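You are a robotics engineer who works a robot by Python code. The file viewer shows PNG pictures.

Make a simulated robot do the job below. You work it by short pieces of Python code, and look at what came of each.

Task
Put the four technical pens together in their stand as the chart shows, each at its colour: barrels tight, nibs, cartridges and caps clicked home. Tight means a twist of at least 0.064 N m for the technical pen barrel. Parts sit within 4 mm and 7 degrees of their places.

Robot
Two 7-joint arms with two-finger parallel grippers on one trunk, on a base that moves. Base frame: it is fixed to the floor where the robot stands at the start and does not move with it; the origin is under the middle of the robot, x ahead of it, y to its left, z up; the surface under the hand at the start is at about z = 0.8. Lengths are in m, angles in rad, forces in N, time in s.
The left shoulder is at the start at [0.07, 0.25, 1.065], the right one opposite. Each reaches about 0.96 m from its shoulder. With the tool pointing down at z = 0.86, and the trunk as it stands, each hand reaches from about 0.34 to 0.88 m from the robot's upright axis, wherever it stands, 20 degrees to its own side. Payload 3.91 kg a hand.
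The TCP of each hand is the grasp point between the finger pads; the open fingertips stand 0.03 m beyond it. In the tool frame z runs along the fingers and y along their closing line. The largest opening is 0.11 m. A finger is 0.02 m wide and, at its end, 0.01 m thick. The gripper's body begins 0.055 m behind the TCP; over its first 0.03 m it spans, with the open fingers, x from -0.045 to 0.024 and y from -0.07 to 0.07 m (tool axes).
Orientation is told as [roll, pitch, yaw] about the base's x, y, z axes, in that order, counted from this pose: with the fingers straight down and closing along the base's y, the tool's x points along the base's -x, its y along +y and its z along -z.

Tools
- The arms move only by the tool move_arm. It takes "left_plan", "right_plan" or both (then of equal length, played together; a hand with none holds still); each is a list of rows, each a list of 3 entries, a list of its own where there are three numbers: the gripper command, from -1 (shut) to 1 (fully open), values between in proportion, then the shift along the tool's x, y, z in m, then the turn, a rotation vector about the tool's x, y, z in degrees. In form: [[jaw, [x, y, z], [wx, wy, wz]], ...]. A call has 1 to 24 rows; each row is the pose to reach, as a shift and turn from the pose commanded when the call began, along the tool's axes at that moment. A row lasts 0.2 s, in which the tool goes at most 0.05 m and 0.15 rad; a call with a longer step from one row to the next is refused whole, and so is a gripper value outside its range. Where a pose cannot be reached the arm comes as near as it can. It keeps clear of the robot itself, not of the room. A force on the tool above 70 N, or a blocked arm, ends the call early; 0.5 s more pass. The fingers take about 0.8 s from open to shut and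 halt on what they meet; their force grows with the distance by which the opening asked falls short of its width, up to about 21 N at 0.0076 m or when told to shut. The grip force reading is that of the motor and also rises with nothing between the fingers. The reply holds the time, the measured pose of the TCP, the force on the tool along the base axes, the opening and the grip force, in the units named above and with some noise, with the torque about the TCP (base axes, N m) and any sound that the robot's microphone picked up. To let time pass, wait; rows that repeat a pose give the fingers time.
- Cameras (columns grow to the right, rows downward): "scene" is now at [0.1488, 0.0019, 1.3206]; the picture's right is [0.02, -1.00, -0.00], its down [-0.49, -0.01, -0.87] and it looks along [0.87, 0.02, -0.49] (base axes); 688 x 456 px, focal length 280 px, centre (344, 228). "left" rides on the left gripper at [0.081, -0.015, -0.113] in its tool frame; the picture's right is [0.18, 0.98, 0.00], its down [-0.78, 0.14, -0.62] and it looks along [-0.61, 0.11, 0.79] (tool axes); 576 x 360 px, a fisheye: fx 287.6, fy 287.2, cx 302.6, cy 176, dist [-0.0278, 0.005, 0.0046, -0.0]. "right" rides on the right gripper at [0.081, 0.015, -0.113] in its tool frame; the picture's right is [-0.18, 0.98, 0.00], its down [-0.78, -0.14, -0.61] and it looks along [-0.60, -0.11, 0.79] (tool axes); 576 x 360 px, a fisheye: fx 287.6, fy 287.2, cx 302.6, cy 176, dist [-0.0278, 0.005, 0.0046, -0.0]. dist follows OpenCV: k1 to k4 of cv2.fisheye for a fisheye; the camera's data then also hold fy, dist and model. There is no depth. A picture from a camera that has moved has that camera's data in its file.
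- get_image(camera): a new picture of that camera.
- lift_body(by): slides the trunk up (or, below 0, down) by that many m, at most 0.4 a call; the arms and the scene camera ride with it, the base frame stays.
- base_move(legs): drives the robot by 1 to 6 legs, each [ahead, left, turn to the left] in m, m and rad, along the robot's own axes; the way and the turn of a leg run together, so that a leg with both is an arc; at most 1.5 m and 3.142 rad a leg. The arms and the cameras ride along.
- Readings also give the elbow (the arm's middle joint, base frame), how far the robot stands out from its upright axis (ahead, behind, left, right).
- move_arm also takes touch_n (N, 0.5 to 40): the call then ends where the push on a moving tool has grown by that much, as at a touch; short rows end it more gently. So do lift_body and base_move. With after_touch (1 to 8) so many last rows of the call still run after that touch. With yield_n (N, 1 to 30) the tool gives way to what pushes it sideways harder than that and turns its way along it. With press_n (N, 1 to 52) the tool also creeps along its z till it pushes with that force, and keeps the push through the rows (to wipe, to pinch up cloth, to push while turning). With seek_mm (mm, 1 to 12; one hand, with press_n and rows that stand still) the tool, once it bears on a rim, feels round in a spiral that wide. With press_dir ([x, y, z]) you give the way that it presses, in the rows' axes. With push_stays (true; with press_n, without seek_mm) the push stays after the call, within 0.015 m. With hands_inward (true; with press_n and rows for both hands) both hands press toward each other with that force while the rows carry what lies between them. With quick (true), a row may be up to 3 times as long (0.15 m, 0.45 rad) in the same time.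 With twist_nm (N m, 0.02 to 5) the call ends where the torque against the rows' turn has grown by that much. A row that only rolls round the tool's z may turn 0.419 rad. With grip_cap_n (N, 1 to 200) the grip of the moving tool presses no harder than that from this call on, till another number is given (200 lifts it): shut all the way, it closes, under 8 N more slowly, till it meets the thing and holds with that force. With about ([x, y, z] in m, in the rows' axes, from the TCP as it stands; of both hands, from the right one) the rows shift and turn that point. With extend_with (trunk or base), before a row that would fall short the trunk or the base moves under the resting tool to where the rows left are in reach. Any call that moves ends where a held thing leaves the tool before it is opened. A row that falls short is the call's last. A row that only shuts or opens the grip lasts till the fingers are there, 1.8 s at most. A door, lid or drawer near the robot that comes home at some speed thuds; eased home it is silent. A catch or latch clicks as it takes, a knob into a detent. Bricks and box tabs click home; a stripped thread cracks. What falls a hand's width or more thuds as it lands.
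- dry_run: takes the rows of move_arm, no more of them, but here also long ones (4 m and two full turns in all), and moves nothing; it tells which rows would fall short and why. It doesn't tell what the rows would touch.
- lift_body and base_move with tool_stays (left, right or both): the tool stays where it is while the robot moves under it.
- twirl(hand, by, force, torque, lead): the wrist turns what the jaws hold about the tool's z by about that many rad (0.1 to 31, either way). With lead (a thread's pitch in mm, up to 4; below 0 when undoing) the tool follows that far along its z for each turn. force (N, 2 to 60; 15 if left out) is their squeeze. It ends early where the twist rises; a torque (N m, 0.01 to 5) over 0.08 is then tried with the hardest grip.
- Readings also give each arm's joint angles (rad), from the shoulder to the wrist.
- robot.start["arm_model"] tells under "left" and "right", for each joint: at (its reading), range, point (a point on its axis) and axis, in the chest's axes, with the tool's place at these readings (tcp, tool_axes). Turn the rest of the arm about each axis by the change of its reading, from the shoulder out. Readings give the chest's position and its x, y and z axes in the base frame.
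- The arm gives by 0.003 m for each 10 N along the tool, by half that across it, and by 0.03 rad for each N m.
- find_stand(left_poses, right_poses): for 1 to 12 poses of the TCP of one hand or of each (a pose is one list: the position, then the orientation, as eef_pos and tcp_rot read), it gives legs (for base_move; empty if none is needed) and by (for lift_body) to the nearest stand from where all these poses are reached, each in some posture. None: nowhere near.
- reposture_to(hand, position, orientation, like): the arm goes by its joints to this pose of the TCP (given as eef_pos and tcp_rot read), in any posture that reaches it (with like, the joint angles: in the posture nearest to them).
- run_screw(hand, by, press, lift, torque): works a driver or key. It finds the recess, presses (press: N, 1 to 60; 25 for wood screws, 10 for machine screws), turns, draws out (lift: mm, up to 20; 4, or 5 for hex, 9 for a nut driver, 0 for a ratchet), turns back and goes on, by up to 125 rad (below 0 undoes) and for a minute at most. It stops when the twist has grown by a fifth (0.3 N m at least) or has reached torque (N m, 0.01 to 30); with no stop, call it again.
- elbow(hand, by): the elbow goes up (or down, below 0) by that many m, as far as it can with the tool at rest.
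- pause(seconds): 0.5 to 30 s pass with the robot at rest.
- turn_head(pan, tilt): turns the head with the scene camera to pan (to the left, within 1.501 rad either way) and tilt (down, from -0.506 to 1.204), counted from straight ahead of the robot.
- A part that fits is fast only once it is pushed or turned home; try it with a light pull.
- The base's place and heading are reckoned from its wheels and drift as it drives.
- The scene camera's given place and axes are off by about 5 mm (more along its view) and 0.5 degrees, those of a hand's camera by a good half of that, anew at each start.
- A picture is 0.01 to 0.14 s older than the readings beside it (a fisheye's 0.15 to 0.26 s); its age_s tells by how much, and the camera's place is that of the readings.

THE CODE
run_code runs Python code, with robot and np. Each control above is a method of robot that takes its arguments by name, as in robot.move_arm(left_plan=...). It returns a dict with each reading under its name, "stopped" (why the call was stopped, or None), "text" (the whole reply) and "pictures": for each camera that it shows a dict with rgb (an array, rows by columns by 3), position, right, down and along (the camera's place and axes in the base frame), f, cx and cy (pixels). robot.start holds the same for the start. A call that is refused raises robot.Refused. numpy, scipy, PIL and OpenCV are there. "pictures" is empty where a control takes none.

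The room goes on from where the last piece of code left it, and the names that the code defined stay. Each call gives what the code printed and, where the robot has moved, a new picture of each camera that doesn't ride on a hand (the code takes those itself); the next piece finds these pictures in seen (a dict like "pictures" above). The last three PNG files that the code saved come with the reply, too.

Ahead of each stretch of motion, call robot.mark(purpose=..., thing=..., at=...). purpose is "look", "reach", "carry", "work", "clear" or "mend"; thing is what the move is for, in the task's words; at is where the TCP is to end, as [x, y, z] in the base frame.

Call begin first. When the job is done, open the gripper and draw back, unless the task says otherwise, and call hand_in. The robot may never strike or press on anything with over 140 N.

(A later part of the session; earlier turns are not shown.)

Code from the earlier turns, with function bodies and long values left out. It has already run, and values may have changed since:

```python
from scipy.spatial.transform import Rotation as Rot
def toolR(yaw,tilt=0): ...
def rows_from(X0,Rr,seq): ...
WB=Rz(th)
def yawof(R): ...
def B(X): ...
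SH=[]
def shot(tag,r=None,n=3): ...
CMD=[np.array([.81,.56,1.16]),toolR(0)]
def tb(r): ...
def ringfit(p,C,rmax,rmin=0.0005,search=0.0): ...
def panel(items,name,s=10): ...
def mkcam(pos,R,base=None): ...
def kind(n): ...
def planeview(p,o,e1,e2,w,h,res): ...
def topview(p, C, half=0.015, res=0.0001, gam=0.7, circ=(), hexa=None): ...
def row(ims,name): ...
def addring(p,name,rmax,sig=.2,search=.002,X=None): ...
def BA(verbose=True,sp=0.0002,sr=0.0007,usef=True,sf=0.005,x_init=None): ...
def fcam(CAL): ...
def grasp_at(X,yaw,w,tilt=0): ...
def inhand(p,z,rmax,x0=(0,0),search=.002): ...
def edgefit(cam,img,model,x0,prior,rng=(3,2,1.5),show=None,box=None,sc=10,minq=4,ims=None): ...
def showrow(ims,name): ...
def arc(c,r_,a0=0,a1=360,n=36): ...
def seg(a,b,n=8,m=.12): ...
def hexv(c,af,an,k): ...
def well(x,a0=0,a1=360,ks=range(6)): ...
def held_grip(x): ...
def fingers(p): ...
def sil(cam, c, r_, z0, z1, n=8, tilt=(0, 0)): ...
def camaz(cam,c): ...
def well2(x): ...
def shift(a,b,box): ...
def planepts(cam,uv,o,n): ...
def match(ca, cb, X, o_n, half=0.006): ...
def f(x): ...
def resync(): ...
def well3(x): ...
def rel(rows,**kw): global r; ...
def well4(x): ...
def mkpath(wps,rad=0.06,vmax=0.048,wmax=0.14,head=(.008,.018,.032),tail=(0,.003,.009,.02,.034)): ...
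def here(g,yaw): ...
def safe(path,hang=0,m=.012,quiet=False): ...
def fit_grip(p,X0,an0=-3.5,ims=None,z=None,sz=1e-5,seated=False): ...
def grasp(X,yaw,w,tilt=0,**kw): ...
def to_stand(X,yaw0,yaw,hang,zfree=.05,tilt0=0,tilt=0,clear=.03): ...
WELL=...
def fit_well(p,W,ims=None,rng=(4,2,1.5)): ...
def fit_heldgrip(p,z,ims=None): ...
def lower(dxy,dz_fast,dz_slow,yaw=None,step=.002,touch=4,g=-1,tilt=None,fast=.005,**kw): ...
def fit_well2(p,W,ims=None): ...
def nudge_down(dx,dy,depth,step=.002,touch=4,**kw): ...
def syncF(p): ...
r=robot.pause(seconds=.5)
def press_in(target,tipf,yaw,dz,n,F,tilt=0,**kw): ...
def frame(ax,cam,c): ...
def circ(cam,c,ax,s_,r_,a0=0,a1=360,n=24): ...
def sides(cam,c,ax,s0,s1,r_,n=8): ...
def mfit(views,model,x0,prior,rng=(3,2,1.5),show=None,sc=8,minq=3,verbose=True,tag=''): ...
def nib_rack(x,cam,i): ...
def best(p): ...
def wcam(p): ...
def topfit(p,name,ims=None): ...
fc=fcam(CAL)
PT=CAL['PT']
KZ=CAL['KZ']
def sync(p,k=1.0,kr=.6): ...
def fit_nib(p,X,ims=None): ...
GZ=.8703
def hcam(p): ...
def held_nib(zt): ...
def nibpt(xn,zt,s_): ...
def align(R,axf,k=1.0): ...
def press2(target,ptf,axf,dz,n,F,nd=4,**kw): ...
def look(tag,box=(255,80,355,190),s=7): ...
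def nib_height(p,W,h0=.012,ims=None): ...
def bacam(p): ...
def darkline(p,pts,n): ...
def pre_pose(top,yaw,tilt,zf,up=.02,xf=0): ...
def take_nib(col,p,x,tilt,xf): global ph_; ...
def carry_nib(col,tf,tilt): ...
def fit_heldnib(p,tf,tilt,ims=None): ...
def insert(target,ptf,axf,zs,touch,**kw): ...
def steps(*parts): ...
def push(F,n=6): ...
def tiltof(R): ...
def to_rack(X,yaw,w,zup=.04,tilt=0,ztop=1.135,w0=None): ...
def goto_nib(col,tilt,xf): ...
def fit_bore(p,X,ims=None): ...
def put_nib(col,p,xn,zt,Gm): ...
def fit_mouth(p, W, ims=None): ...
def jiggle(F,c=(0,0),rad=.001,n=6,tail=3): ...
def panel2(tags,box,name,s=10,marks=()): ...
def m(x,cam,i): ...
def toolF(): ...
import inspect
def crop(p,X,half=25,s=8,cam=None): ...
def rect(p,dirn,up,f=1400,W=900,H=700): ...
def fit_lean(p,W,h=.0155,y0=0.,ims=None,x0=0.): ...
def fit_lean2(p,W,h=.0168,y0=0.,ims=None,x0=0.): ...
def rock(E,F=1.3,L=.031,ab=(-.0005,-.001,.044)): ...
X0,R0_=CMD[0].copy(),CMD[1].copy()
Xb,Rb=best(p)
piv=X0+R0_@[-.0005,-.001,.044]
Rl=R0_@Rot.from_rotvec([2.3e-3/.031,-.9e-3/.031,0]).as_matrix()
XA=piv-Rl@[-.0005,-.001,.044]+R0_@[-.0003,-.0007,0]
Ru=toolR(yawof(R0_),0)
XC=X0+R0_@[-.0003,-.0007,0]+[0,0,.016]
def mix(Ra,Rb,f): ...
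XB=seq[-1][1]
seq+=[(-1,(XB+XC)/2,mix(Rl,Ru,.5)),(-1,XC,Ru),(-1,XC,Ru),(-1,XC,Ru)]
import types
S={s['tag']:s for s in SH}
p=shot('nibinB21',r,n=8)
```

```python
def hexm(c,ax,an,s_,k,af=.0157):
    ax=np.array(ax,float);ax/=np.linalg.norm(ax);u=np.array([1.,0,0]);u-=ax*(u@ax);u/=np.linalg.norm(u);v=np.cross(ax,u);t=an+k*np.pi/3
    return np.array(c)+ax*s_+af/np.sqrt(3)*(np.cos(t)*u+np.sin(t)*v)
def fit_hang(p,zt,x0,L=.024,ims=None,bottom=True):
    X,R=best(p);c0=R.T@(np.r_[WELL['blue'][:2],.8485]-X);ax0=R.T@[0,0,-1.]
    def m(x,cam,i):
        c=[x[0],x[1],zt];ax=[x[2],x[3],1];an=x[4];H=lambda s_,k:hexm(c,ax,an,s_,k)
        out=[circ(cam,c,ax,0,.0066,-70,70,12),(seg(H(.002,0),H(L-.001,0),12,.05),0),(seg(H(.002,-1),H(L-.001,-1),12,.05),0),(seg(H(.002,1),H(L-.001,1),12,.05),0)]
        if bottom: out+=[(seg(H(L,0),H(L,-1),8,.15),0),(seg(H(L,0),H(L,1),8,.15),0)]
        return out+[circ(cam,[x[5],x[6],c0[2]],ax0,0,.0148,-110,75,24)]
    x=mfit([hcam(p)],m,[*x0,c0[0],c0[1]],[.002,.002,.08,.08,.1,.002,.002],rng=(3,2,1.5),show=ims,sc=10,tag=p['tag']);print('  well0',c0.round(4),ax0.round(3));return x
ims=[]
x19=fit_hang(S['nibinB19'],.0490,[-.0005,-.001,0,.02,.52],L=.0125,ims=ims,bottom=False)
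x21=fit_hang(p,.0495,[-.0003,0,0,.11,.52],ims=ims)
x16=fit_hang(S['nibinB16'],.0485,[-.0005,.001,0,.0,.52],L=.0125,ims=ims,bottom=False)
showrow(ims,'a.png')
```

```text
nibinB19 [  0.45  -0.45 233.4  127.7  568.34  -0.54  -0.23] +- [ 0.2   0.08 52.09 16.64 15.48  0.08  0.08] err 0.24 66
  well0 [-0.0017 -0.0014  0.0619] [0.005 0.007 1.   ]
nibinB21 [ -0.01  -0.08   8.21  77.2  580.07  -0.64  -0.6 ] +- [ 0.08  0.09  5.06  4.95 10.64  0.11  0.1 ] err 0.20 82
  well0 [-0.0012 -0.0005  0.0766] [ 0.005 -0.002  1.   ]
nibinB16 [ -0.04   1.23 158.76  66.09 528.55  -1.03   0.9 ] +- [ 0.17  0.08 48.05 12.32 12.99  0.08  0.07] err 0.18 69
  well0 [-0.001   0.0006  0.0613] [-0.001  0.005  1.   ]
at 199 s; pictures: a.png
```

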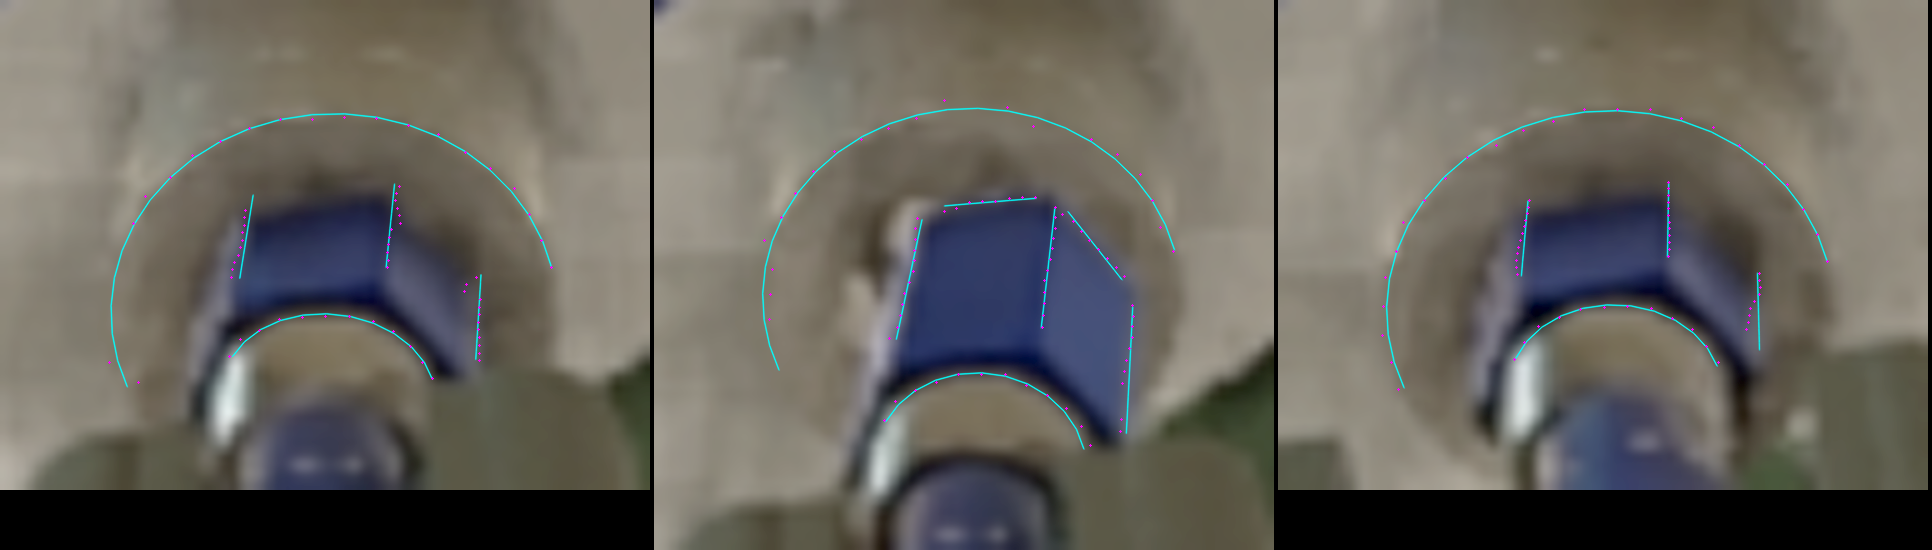

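```python
sync(p,kr=.7)
Xb,Rb=best(p);Wt=Xb+Rb@[x21[5],x21[6],.0766];print(Wt.round(4))
axf=np.array([x21[2],x21[3],1]);ptf=np.array([x21[0],x21[1],.0495])+.024*axf
robot.mark(purpose="mend",thing="blue grip, set back into its well",at=B([*WELL['blue'][:2],.909]))
insert(Wt,ptf,axf,[0,0,.001,.0025,.004,.006,.009,.012,.014,.0155,.017,.0185],4)
print(toolF())
p=look('nibinB22',box=(255,80,355,190),s=7);S[p['tag']]=p
```

```text
[0.4861 0.5718 0.8485]
t 201.9 stop stopped in row 12 (right hand): the force on the tool changed by as much as was asked; the commanded pose now lies on the row's line, as far along as the tool got pos [0.4875 0.5745 0.9103] yaw -30.7 z-ax [-0.038 -0.066] F [-1.9  0.5 -0.8] T [ 0.02  0.12 -0.02] w 0.0106 gf 21.3 q [1.056, 0.909, -2.014, 2.187, -2.314, 1.162, -0.26] el [0.721 0.348 1.268] cz 1.4036
   >> stopped in row 12 (right hand): the force on the tool changed by as much as was asked; the commanded pose now lies on the row's line, as far along as the tool got
[ 1.9 -0.5  0.8]
fingers [0.4885 0.5754 0.9107] [-0.0367 -0.0656] yaw -30.6
at 202 s; pictures: scene, a.png
```

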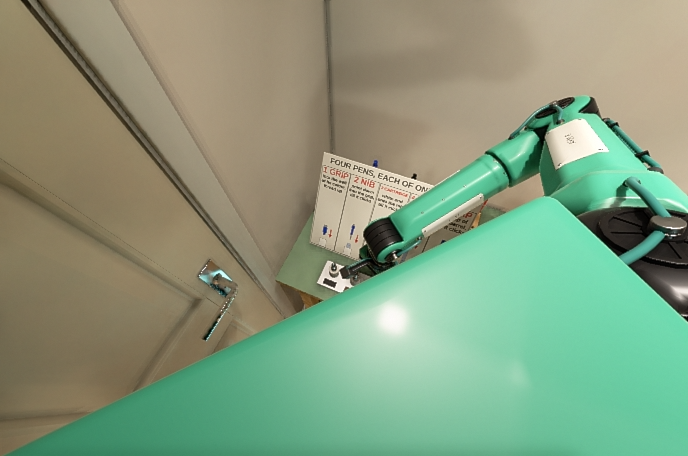

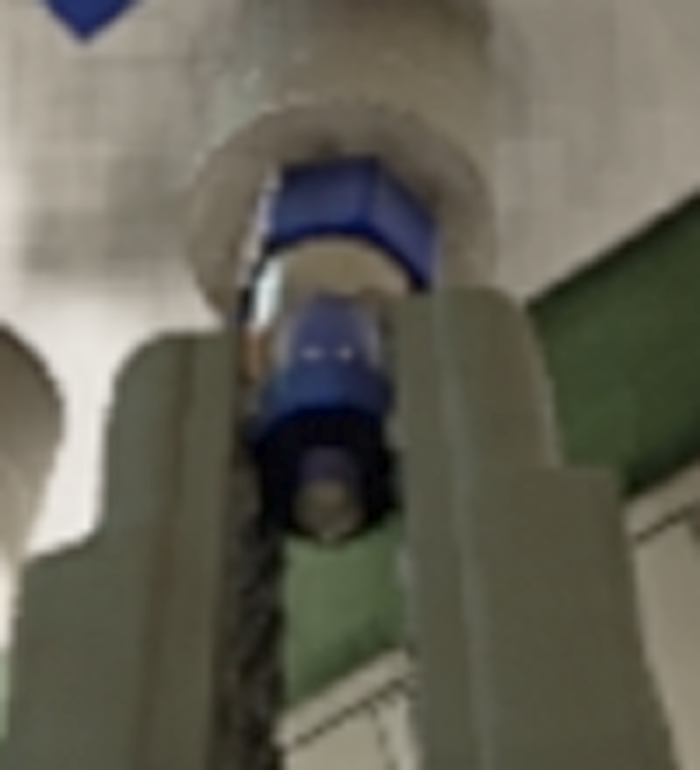

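```python
sync(p,kr=.7)
X0,R0_=CMD[0].copy(),CMD[1].copy()
pf=np.array([x21[0],x21[1],.0495])+.0184*axf;piv=X0+R0_@pf;print('pivot',piv.round(4))
piv2=piv+R0_@[.0005,0,0]
robot.mark(purpose="mend",thing="blue nib, drawn up to free its point",at=B([*WELL['blue'][:2],.926]))
Rk=toolR(-30.6,0)@Rot.from_rotvec([-np.radians(2.3),0,0]).as_matrix()
seq=[]
for f in (.3,.6,.85,1,1,1):
    Rf=mix(R0_,Rk,f);seq.append((-1,piv+(piv2-piv)*f-Rf@pf+[0,0,.0005*f],Rf))
print(seq[-1][1].round(4),Rk[:2,2].round(3))
rel(rows_from(X0,R0_,seq));CMD[0]=seq[-1][1];CMD[1]=Rk;print(toolF(),'Ttool',(Rk.T@WB.T@r['right_torque']).round(2))
p=look('nibinB23',box=(255,80,355,190),s=7);S[p['tag']]=p
```

```text
pivot [0.487  0.572  0.8432]
[0.4846 0.5687 0.9115] [0.02  0.035]
t 203.2 stop None pos [0.4831 0.5688 0.9114] yaw -30.6 z-ax [0.026 0.034] F [0.6 0.5 1. ] T [-0.02 -0.03 -0.03] w 0.0106 gf 20.8 q [1.005, 0.942, -2.021, 2.244, -2.517, 1.161, -0.169] el [0.719 0.332 1.263] cz 1.4037
[-0.4 -0.1 -1.1] Ttool [-0.   -0.04  0.03]
fingers [0.4843 0.5692 0.9117] [0.0266 0.034 ] yaw -30.6
at 203 s; pictures: scene, a.png
```

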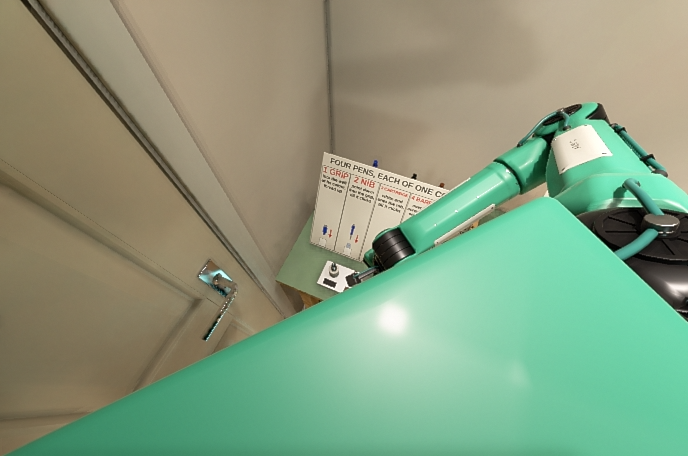

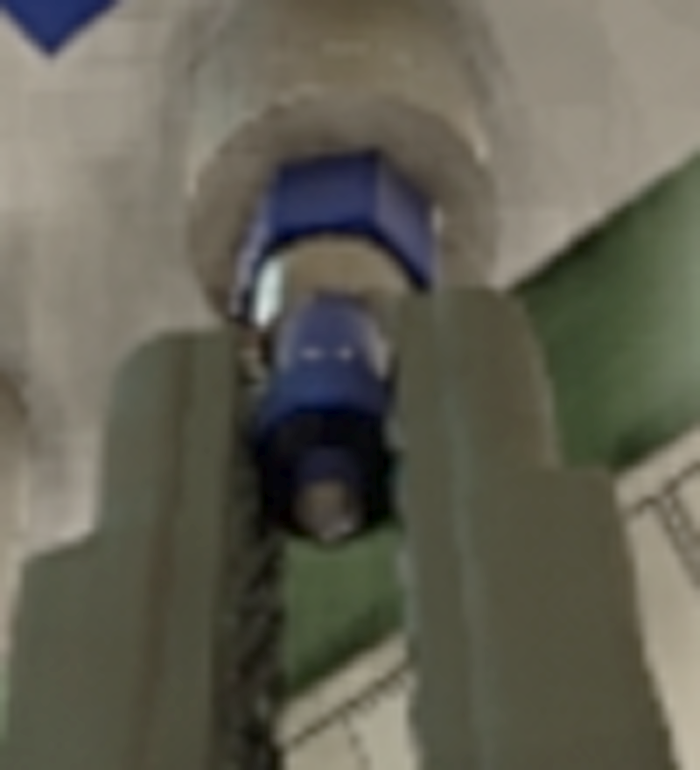

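```python
X0,R0_=CMD[0].copy(),CMD[1].copy()
Rk=R0_@Rot.from_rotvec([-np.radians(3),0,0]).as_matrix();piv=X0+R0_@pf
seq=[]
for f in (.5,1,1,1):
    Rf=mix(R0_,Rk,f);seq.append((-1,piv-Rf@pf+[0,0,.0005*f],Rf))
rel(rows_from(X0,R0_,seq));CMD[0]=seq[-1][1];CMD[1]=Rk;print(toolF(),'Ttool',(Rk.T@WB.T@r['right_torque']).round(2))
p=look('nibinB24',box=(255,80,355,190),s=7);S[p['tag']]=p
panel2(['nibinB22','nibinB23','nibinB24'],(275,85,335,165),'a.png',8)
```

```text
t 204.1 stop None pos [0.4822 0.5671 0.9122] yaw -30.7 z-ax [0.053 0.077] F [ 0.7  2.1 -0.5] T [-0.03 -0.03 -0.03] w 0.0106 gf 21.2 q [0.981, 0.956, -2.025, 2.265, -2.606, 1.164, -0.133] el [0.714 0.324 1.261] cz 1.4037
[-0.1  2.2  0. ] Ttool [ 0.01 -0.04  0.03]
fingers [0.4829 0.5669 0.9127] [0.0545 0.0757] yaw -30.8
at 204 s; pictures: scene, a.png
```

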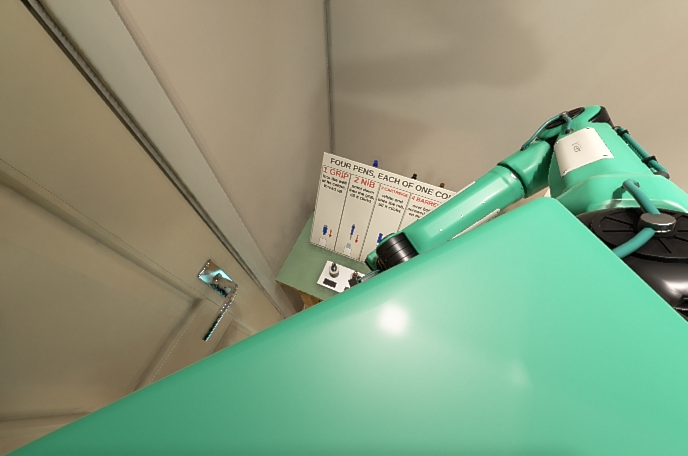

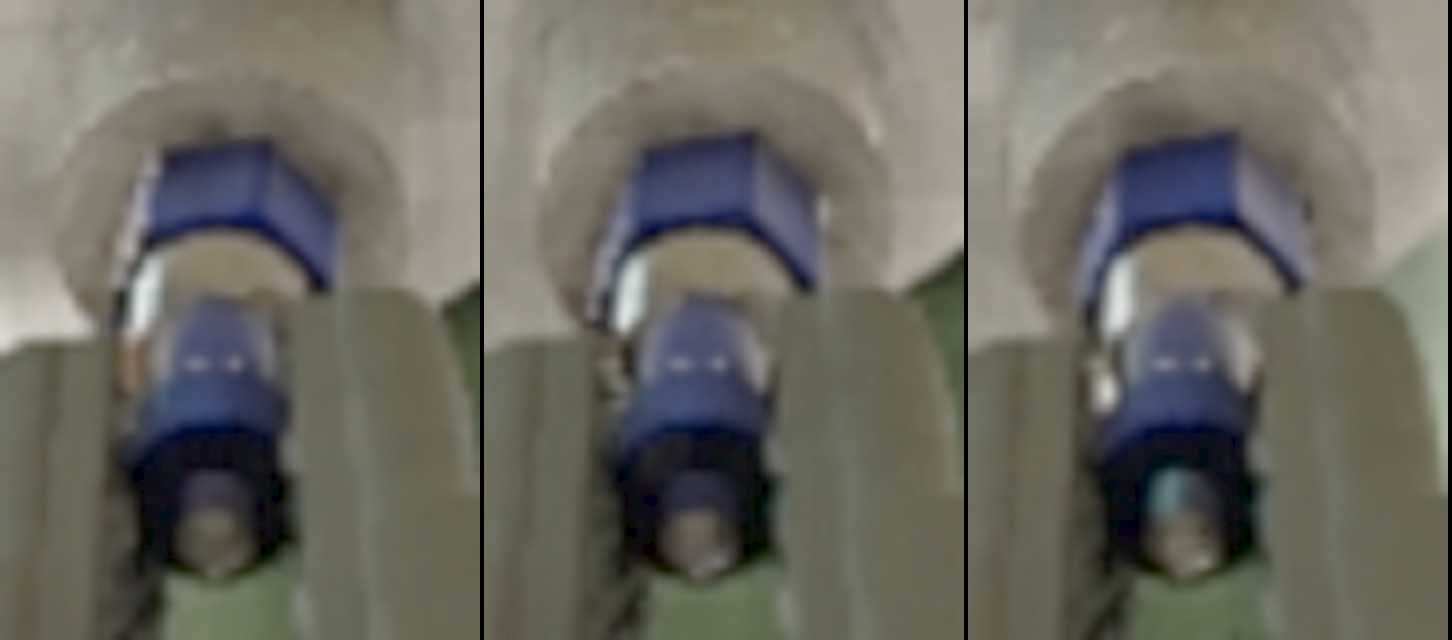

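```python
X0,R0_=CMD[0].copy(),CMD[1].copy()
seq=[(-1,X0+R0_@[0,-.0001*d,-d*1e-3],R0_) for d in (1.5,3,5,7.5,10,12.5,15,15,15)]
rel(rows_from(X0,R0_,seq));CMD[0]=seq[-1][1];print(toolF(),'Ttool',(Rk.T@WB.T@r['right_torque']).round(2))
p=look('nibinB25',box=(255,70,355,180),s=7);S[p['tag']]=p
```

```text
t 206.1 stop None pos [0.4809 0.5631 0.9259] yaw -30.6 z-ax [0.049 0.085] F [-0.5  2.3 -0.4] T [0.15 0.   0.  ] w 0.0106 gf 20.9 q [0.993, 0.983, -2.018, 2.309, -2.601, 1.178, -0.138] el [0.717 0.32  1.27 ] cz 1.4036
[1.4 1.6 0.6] Ttool [-0.13  0.08  0.01]
fingers [0.4811 0.5645 0.9269] [0.05   0.0851] yaw -30.7
at 206 s; pictures: scene, a.png
```

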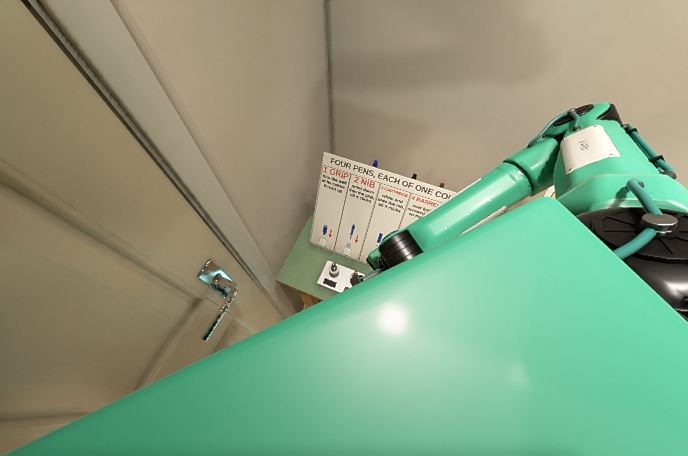

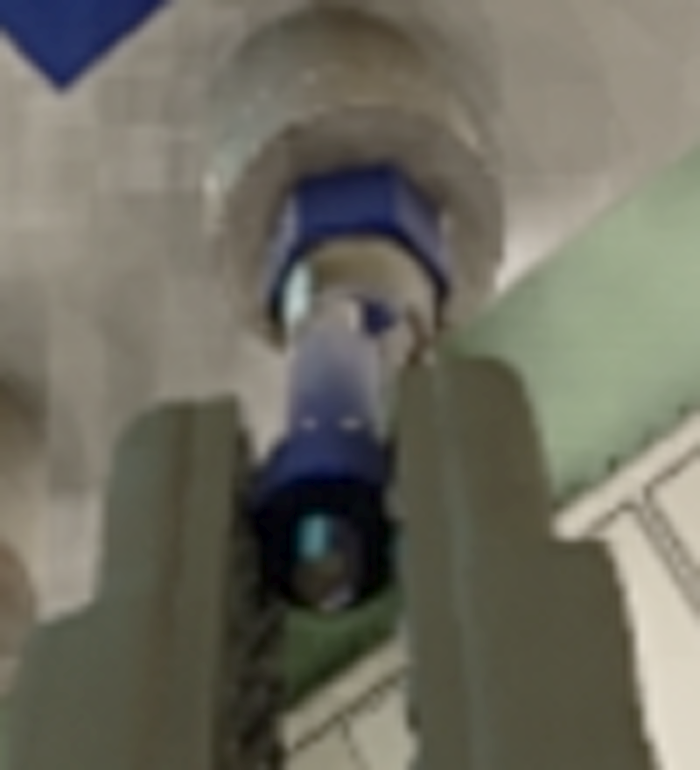

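```python
p=shot('nibinB25',r,n=10);S[p['tag']]=p
def nibmarks(c,ax):
    cam=fc;return [circ(cam,c,ax,0,.0059)[0],circ(cam,c,ax,.0098,.0059,-90,90)[0],circ(cam,c,ax,.039,.004,-90,90)[0]]+[m[0] for m in sides(cam,c,ax,.0098,.039,.004)]+[m[0] for m in sides(cam,c,ax,.039,.052,.002)]+[np.array([np.array(c)+np.array(ax)*s_ for s_ in (.052,.063)])]
panel2(['nibinB25'],(280,90,330,162),'a.png',13)
panel2(['nibinB25'],(280,90,330,162),'b.png',13,marks=nibmarks([-.0005,-.001,.0228],[0,.03,1]))
panel2(['nibinB','nibinB2','nibinB3'],(280,85,330,162),'c.png',10)
```

```text
at 206 s; pictures: a.png, b.png, c.png
```

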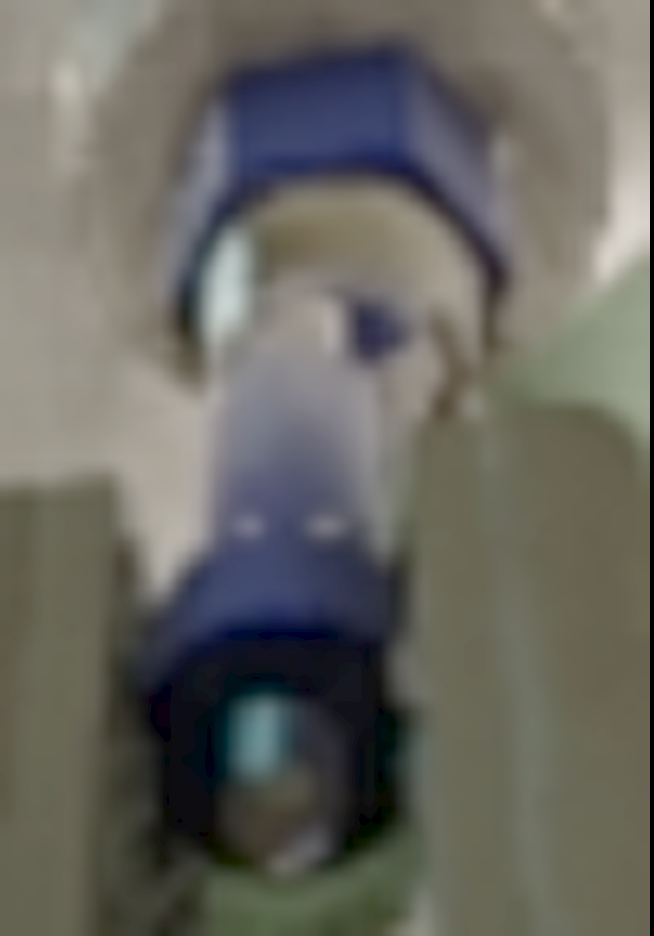

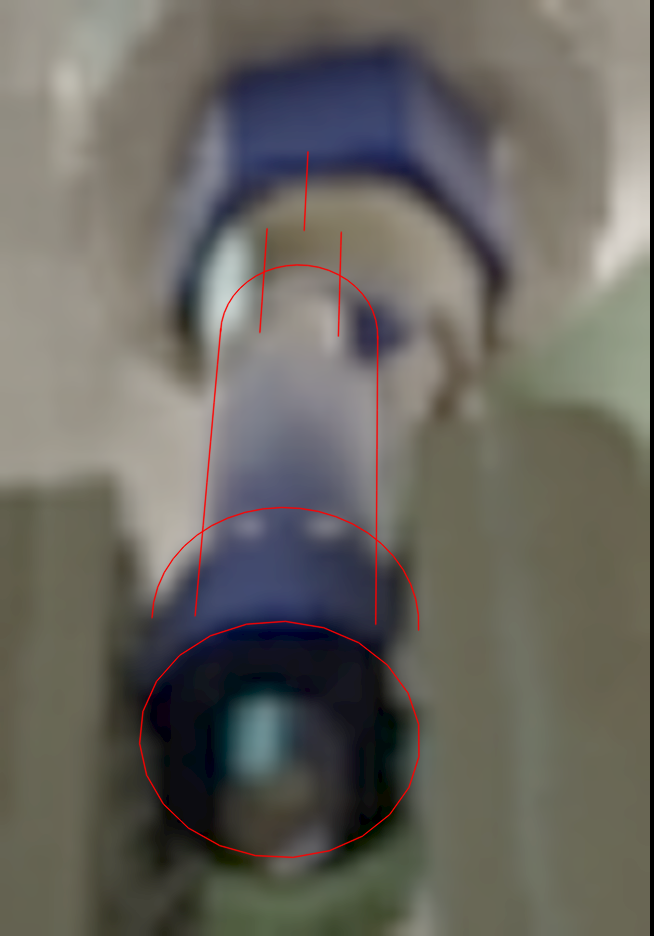

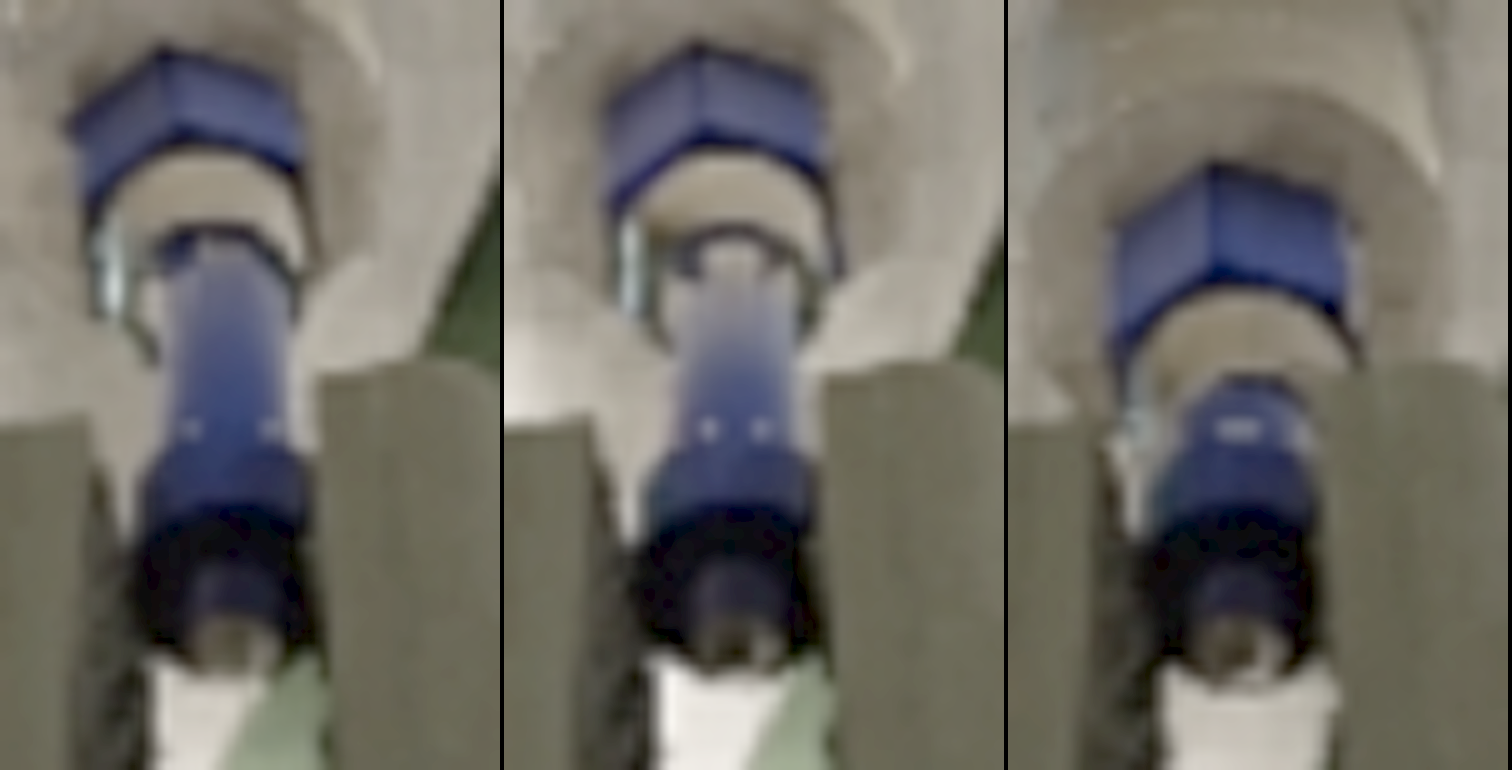

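```python
X0,R0_=CMD[0].copy(),CMD[1].copy();Xb,Rb=best(p)
mf=np.array([-.002,-.0003,.0565]);print('nib at mouth level',(Xb+Rb@mf).round(4))
Mw=np.r_[.4866,.5719,(X0+R0_@mf)[2]]
Ru=toolR(-30.6,0);Re=toolR(-60.5,0)
robot.mark(purpose="mend",thing="blue nib, lifted clear to be put in anew",at=B([*WELL['blue'][:2],.965]))
seq=[]
for f,dz,fy in ((.4,.001,0),(.8,.004,0),(1,.011,.1),(1,.022,.35),(1,.032,.7),(1,.037,.93),(1,.038,1),(1,.038,1),(1,.038,1)):
    Rf=mix(mix(R0_,Ru,f),Re,fy) if fy else mix(R0_,Ru,f)
    Pm=(X0+R0_@mf)*(1-min(1,2*f))+Mw*min(1,2*f)
    seq.append((-1,Pm-Rf@mf+[0,0,dz],Rf))
rel(rows_from(X0,R0_,seq));CMD[0]=seq[-1][1];CMD[1]=Re
p=shot('nibinB26',r,n=8);S[p['tag']]=p;print(best(p)[0].round(4))
panel2(['pre_nibinblue','nibinB26','pre_nibinK'],(280,80,325,162),'a.png',10)
```

```text
nib at mouth level [0.4855 0.568  0.8707]
Traceback (most recent call last):
  File "code125", line 11, in <module>
    rel(rows_from(X0,R0_,seq));CMD[0]=seq[-1][1];CMD[1]=Re
    ~~~^^^^^^^^^^^^^^^^^^^^^^^
  File "code46", line 4, in rel
    qb=r['right_joint angles'];r=robot.move_arm(right_plan=rows,**kw);LOG.append((qb,None,r,kw));tb(r);return r
                                 ~~~~~~~~~~~~~~^^^^^^^^^^^^^^^^^^^^^^
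Refused: row 5 steps farther than a row can; nothing moved
at 206 s; pictures: scene
```

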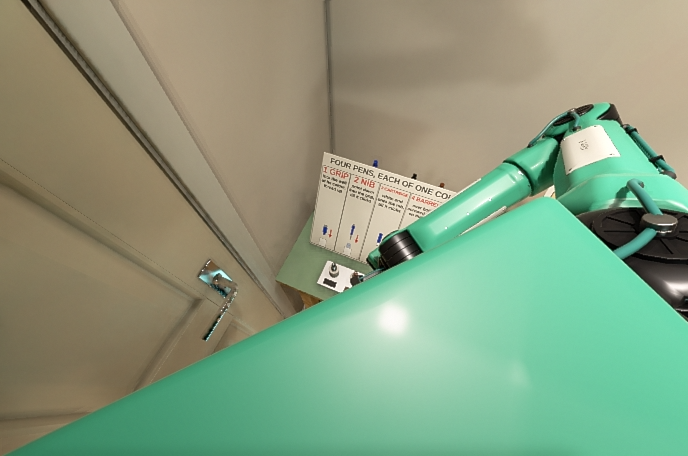

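```python
robot.mark(purpose="mend",thing="blue nib, lifted clear to be put in anew",at=B([*WELL['blue'][:2],.965]))
seq=[]
for f,dz,fy in ((.4,.001,0),(.8,.004,0),(1,.011,.15),(1,.021,.4),(1,.030,.66),(1,.036,.9),(1,.038,1),(1,.038,1),(1,.038,1)):
    Rf=mix(mix(R0_,Ru,f),Re,fy) if fy else mix(R0_,Ru,f)
    Pm=(X0+R0_@mf)*(1-min(1,1.5*f))+Mw*min(1,1.5*f)
    seq.append((-1,Pm-Rf@mf+[0,0,dz],Rf))
rel(rows_from(X0,R0_,seq));CMD[0]=seq[-1][1];CMD[1]=Re
p=shot('nibinB26',r,n=8);S[p['tag']]=p;print(best(p)[0].round(4))
panel2(['pre_nibinblue','nibinB26','pre_nibinK'],(280,80,325,162),'a.png',10)
```

```text
t 207.9 stop None pos [0.485  0.5735 0.9648] yaw -60.4 z-ax [ 0.    -0.001] F [ 0.6  0.  -0.6] T [0.01 0.01 0.02] w 0.0106 gf 21.0 q [1.012, 0.998, -1.874, 2.342, -2.356, 1.279, 0.26] el [0.722 0.314 1.277] cz 1.4032
[0.4859 0.5741 0.9644]
at 208 s; pictures: scene, a.png
```

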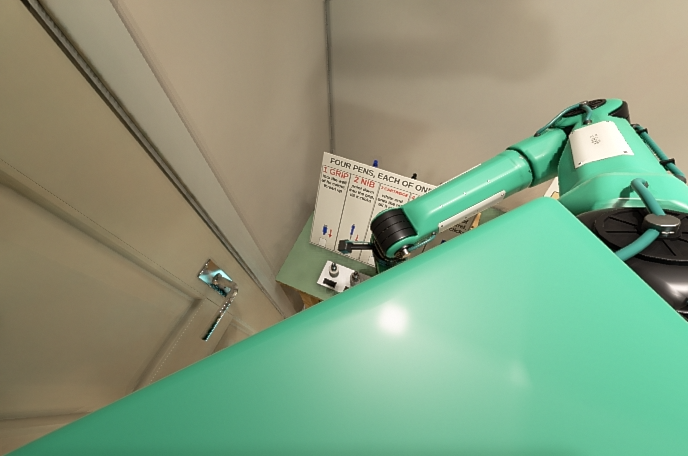

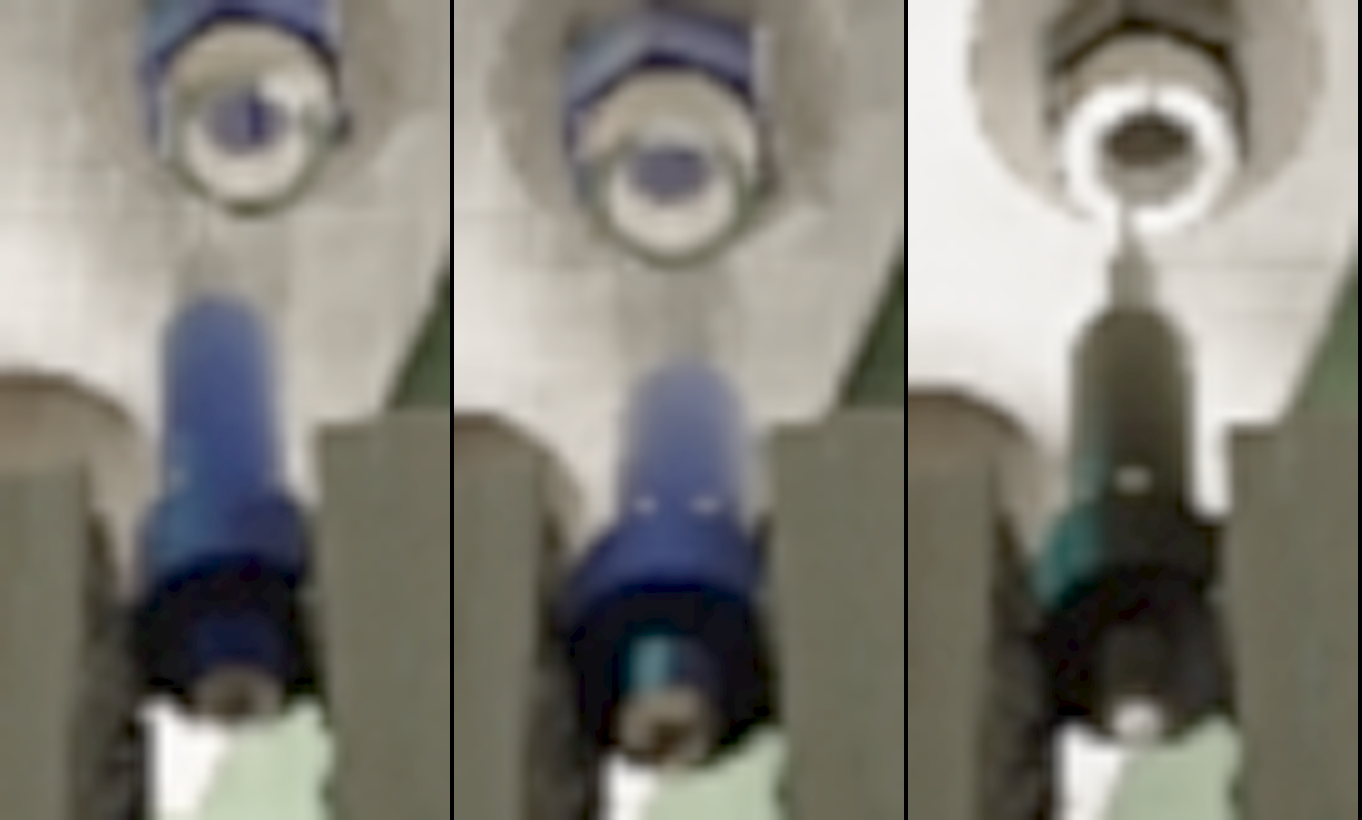

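```python
def nibm(c,ax,hb,hc=.0098,rb=.004,rc=.0059):
    def m(cam):
        return [circ(cam,c,ax,0,rc,135,225,10),circ(cam,c,ax,0,rc,-45,45,10),circ(cam,c,ax,hc,rc,-75,-35,5),circ(cam,c,ax,hc,rc,35,75,5),circ(cam,c,ax,hb,rb,-75,-30,5),circ(cam,c,ax,hb,rb,30,75,5),circ(cam,c,ax,hb,rb,-30,30,5)]+sides(cam,c,ax,.018,hb-.002,rb,10)
    return m
ims=[];ref={}
for t,hd,top in (('pre_nibinK','held_nibK',PT['black nib']),('pre_nibinbrown','held_nibbrown',PT['brown nib']),('pre_nibinblue','held_nibblue',PT['blue nib'])):
    X,R=best(S[hd]);tf_=R.T@(np.r_[top[:2],KZ['nib']]-X);a_=R.T@[0,0,-1.];print(t,tf_.round(4),a_.round(3))
    x=mfit([hcam(S[t])],lambda x,cam,i:nibm([x[0],x[1],tf_[2]],[a_[0],x[2],1],x[3],x[4],x[5],x[6])(cam),[tf_[0],0,0,.037,.0098,.004,.0059],[.002,.001,.03,.003,.001,.0003,.0003],rng=(4,3,2,1.5),show=ims,sc=10,tag=t);ref[t]=x
showrow(ims,'a.png')
```

```text
pre_nibinK [-0.0001 -0.0014  0.0229] [0.001 0.002 1.   ]
pre_nibinK [ 0.17 -0.11 -2.12 37.37  8.69  4.    6.05] +- [0.07 0.09 3.41 0.26 0.33 0.04 0.06] err 0.10 63
pre_nibinbrown [-0.0015 -0.0006  0.0228] [0.076 0.001 0.997]
pre_nibinbrown [-0.99 -0.18  8.92 37.24  8.8   3.98  6.01] +- [0.07 0.1  3.71 0.24 0.33 0.05 0.07] err 0.21 64
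pre_nibinblue [0.0005 0.     0.0258] [0.001 0.001 1.   ]
pre_nibinblue [ -0.58  -0.03 -17.74  37.88   9.09   3.89   5.85] +- [0.05 0.08 3.1  0.24 0.29 0.04 0.05] err 0.10 64
at 208 s; pictures: a.png
```

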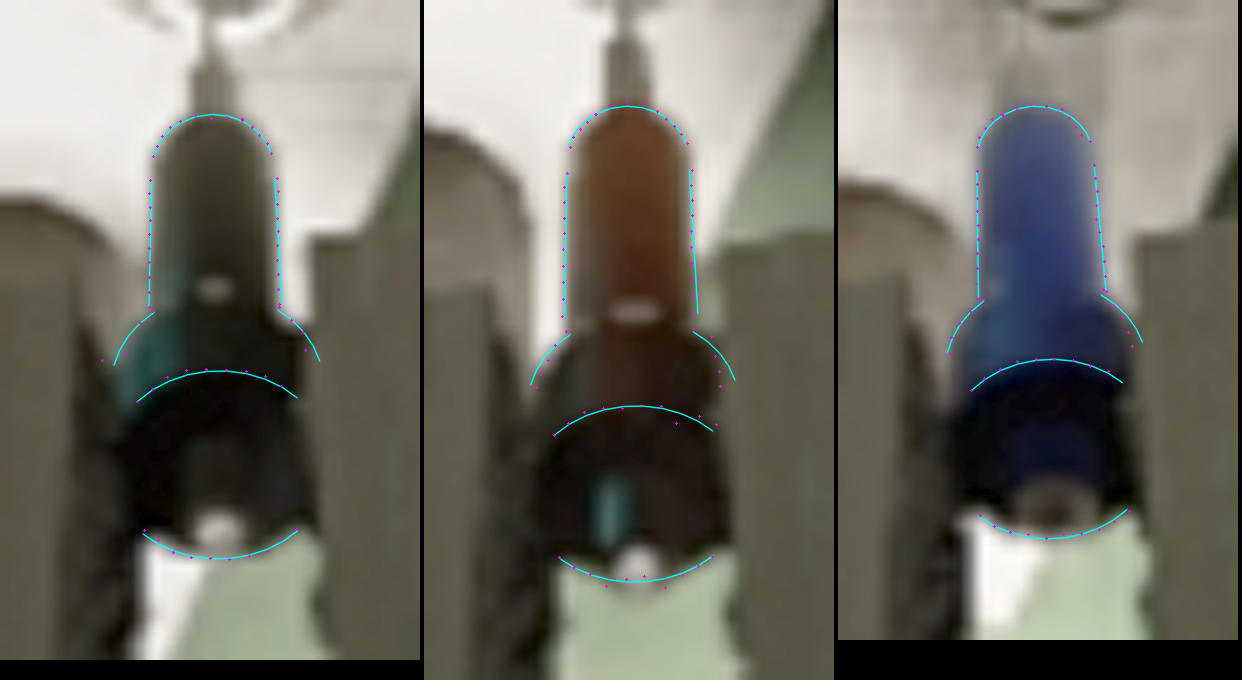

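```python
ims=[]
for zt in (.016,.018,.020,.022):
    x=mfit([hcam(p)],lambda x,cam,i:nibm([x[0],x[1],zt],[x[2],x[3],1],.0376,.009,x[4],x[5])(cam),[(.0228-zt)*.6-.0008,-.001,-.1,.03,.0039,.0059],[.002,.001,.06,.03,.0003,.0003],rng=(4,3,2,1.5),show=ims if zt==.018 else None,sc=10,tag='zt %.3f'%zt)
    print('   end',(np.array([x[0]+.0376*x[2],x[1]+.0376*x[3],zt+.0376])*1e3).round(2))
    if zt==.018: xn=x
Gm=fit_bore(p,WELL['blue'],ims)
X,R=best(p);print(Gm.round(4),(R.T@(Gm-X)).round(4))
G0=fit_bore(S['pre_nibinblue'],WELL['blue'],ims)
showrow(ims,'a.png')
```

```text
zt 0.016 [   3.41   -0.14 -111.87    0.25    3.88    5.87] +- [0.05 0.08 3.51 3.08 0.06 0.04] err 0.20 61
   end [-0.79 -0.13 53.6 ]
zt 0.018 [   2.17   -0.35 -105.89    1.52    3.93    5.96] +- [0.05 0.08 3.56 3.14 0.06 0.04] err 0.20 61
   end [-1.81 -0.29 55.6 ]
zt 0.020 [  0.94  -0.55 -99.79   2.35   3.98   6.07] +- [0.05 0.08 3.59 3.18 0.06 0.04] err 0.19 61
   end [-2.81 -0.46 57.6 ]
zt 0.022 [ -0.29  -0.77 -94.38   3.96   4.04   6.17] +- [0.06 0.08 3.61 3.23 0.06 0.04] err 0.17 61
   end [-3.84 -0.62 59.6 ]
bore [486.37 571.67   4.48] +- [0.06 0.06 0.05] err 0.24 50
[0.4864 0.5717 0.8703] [-0.0022 -0.0008  0.0941]
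bore [486.68 571.4    4.45] +- [0.05 0.06 0.05] err 0.16 53
at 208 s; pictures: a.png
```

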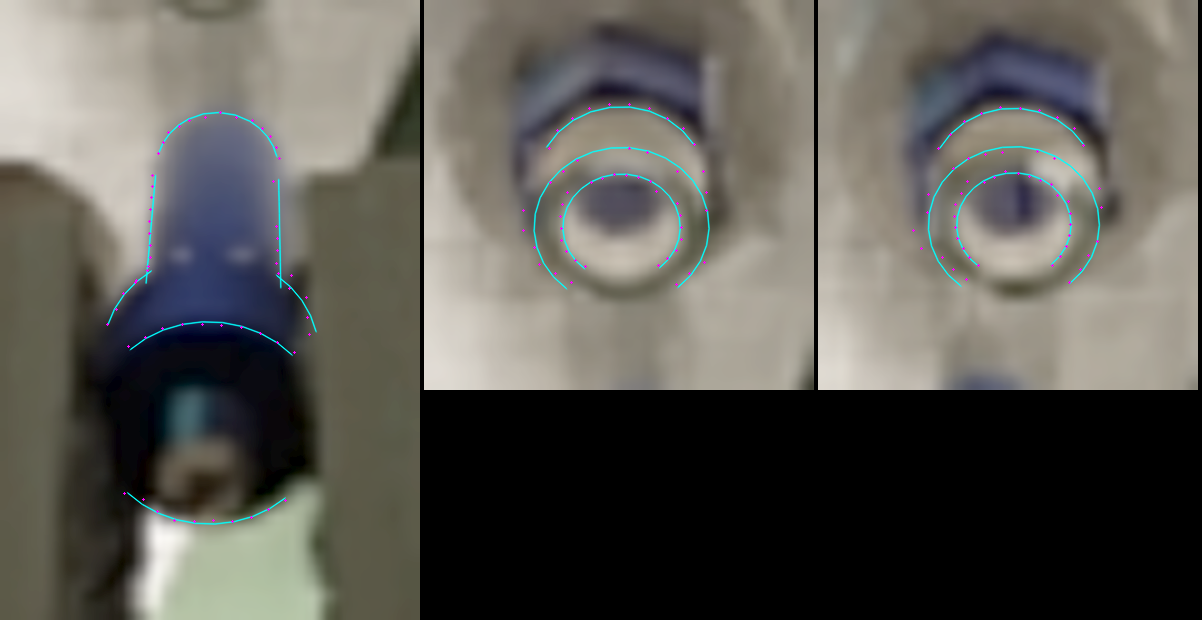

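```python
sync(p,kr=.7)
axf=np.array([-.108,.001,1]);ptf=np.array([-.0013,-.0002,.0546])
R1=align(CMD[1],axf);xh=R1@[1,0,0];xh[2]=0;xh/=np.linalg.norm(xh)
Xe=Gm+[0,0,.003]+xh*.0012-R1@ptf
robot.mark(purpose="work",thing="blue nib into its grip till it clicks",at=B([*WELL['blue'][:2],.9035]))
X0,R0_=CMD[0].copy(),CMD[1].copy();P0=X0+R0_@ptf;Pe=Xe+R1@ptf;print(P0.round(4),Pe.round(4))
seq=[]
for f,fz in ((.5,.05),(1,.2),(1,.5),(1,.8),(1,.95),(1,1),(1,1),(1,1)):
    Rf=mix(R0_,R1,f);Pf=P0+(Pe-P0)*[f,f,fz];seq.append((-1,Pf-Rf@ptf,Rf))
rel(rows_from(X0,R0_,seq));CMD[0]=seq[-1][1];CMD[1]=R1
p=shot('nibinB27',r,n=8);S[p['tag']]=p;X,R=best(p);print((X+R@ptf).round(4),(R@axf).round(3),toolF())
def fit_foot(p,W,ims=None):
    def m(x,cam,i):
        cc=np.array([x[0],x[1],GZ]);ax=[0,0,1]
        return [circ(cam,cc,ax,-.009,.0067,-70,70,16)]
    x=mfit([wcam(p)],m,[W[0],W[1]],[.002,.002],rng=(3,2,1.5),show=ims,sc=12,tag='foot');return np.array([x[0],x[1],GZ])
ims=[];Gf0=fit_foot(S['nibinB26'],Gm,ims);Gf=fit_foot(p,Gm,ims)
Gn=Gf+Gm-Gf0;print('mouth',Gn.round(4),'in fingers',(R.T@(Gn-X)).round(4))
c_=ptf-.0376*axf;mo=R.T@(Gn-X);up=R.T@[0,0,1.]
panel2([p],(280,90,330,162),'a.png',12)
panel2([p],(280,90,330,162),'b.png',12,marks=[m[0] for m in nibm(c_,axf,.0376,.009)(fc)]+[circ(fc,mo,up,0,.0045)[0],circ(fc,mo,up,0,.0066)[0]])
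```

```text
[0.4864 0.5728 0.9098] [0.4858 0.5727 0.8733]
t 209.6 stop None pos [0.4879 0.5677 0.9287] yaw -60.3 z-ax [-0.055  0.096] F [-0.1 -0.6 -0.2] T [ 0.02 -0.02  0.03] w 0.0106 gf 20.9 q [0.925, 1.049, -1.883, 2.279, -2.47, 1.086, 0.22] el [0.711 0.288 1.268] cz 1.4032
[0.4866 0.5716 0.8742] [ 0.001  0.002 -1.006] [-0.   0.3  0.2]
foot [486.34 571.83] +- [0.1  0.09] err 0.09 16
foot [486.83 570.96] +- [0.09 0.07] err 0.10 16
mouth [0.4869 0.5708 0.8703] in fingers [-0.0026 -0.0004  0.0584]
at 210 s; pictures: scene, a.png, b.png
```

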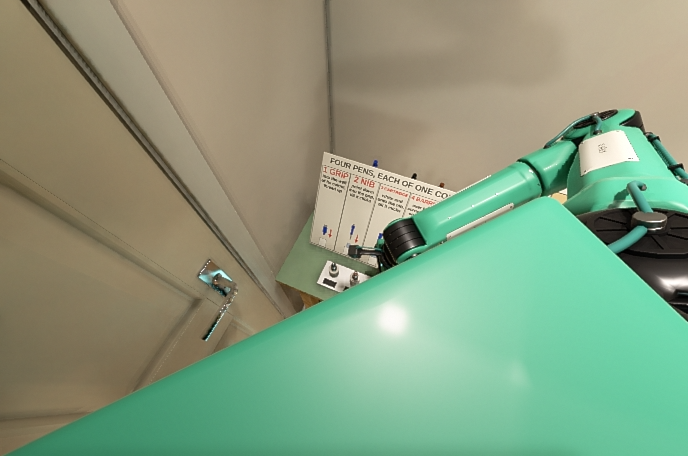

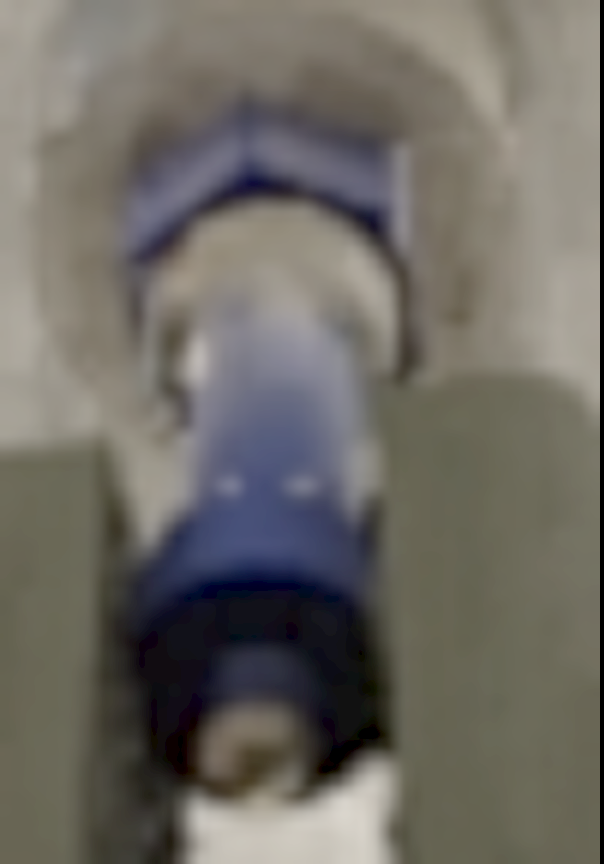

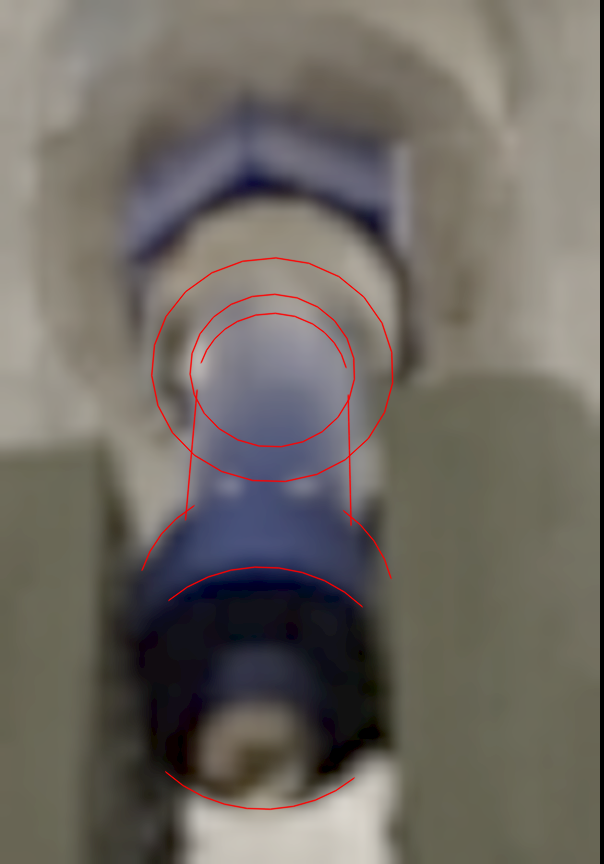

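```python
sync(p,kr=.3)
X0,R0_=CMD[0].copy(),CMD[1].copy();P0=X0+R0_@ptf;print(P0.round(4))
seq=[]
for dx,z in ((.0008,.0028),(.0007,.0016),(.0003,.0006),(-.0001,-.0004),(-.0004,-.0014),(-.0002,-.003),(0,-.006),(0,-.010),(0,-.013),(0,-.015),(0,-.017),(0,-.019),(0,-.021),(0,-.021),(0,-.021)):
    seq.append((-1,Gn+[0,0,z]+xh*dx-R0_@ptf,R0_))
rel(rows_from(X0,R0_,seq),touch_n=3);CMD[0]=seq[-1][1]
p=look('nibinB28',box=(255,80,355,190),s=7);S[p['tag']]=p;X,R=best(p);print('end',(X+R@ptf-Gn).round(4),toolF())
```

```text
[0.4866 0.5716 0.8742]
t 212.8 stop None pos [0.4871 0.5668 0.9043] yaw -60.3 z-ax [-0.055  0.096] F [-0.2  0.1 -0.2] T [0.04 0.03 0.01] w 0.0106 gf 20.5 q [0.899, 1.019, -1.908, 2.218, -2.505, 1.042, 0.23] el [0.71  0.293 1.257] cz 1.404
fingers [0.4883 0.5669 0.9039] [-0.0532  0.0951] yaw -60.3
end [-0.001   0.0001 -0.0209] [-0.  -0.2 -0.1]
at 213 s; pictures: scene, a.png
```

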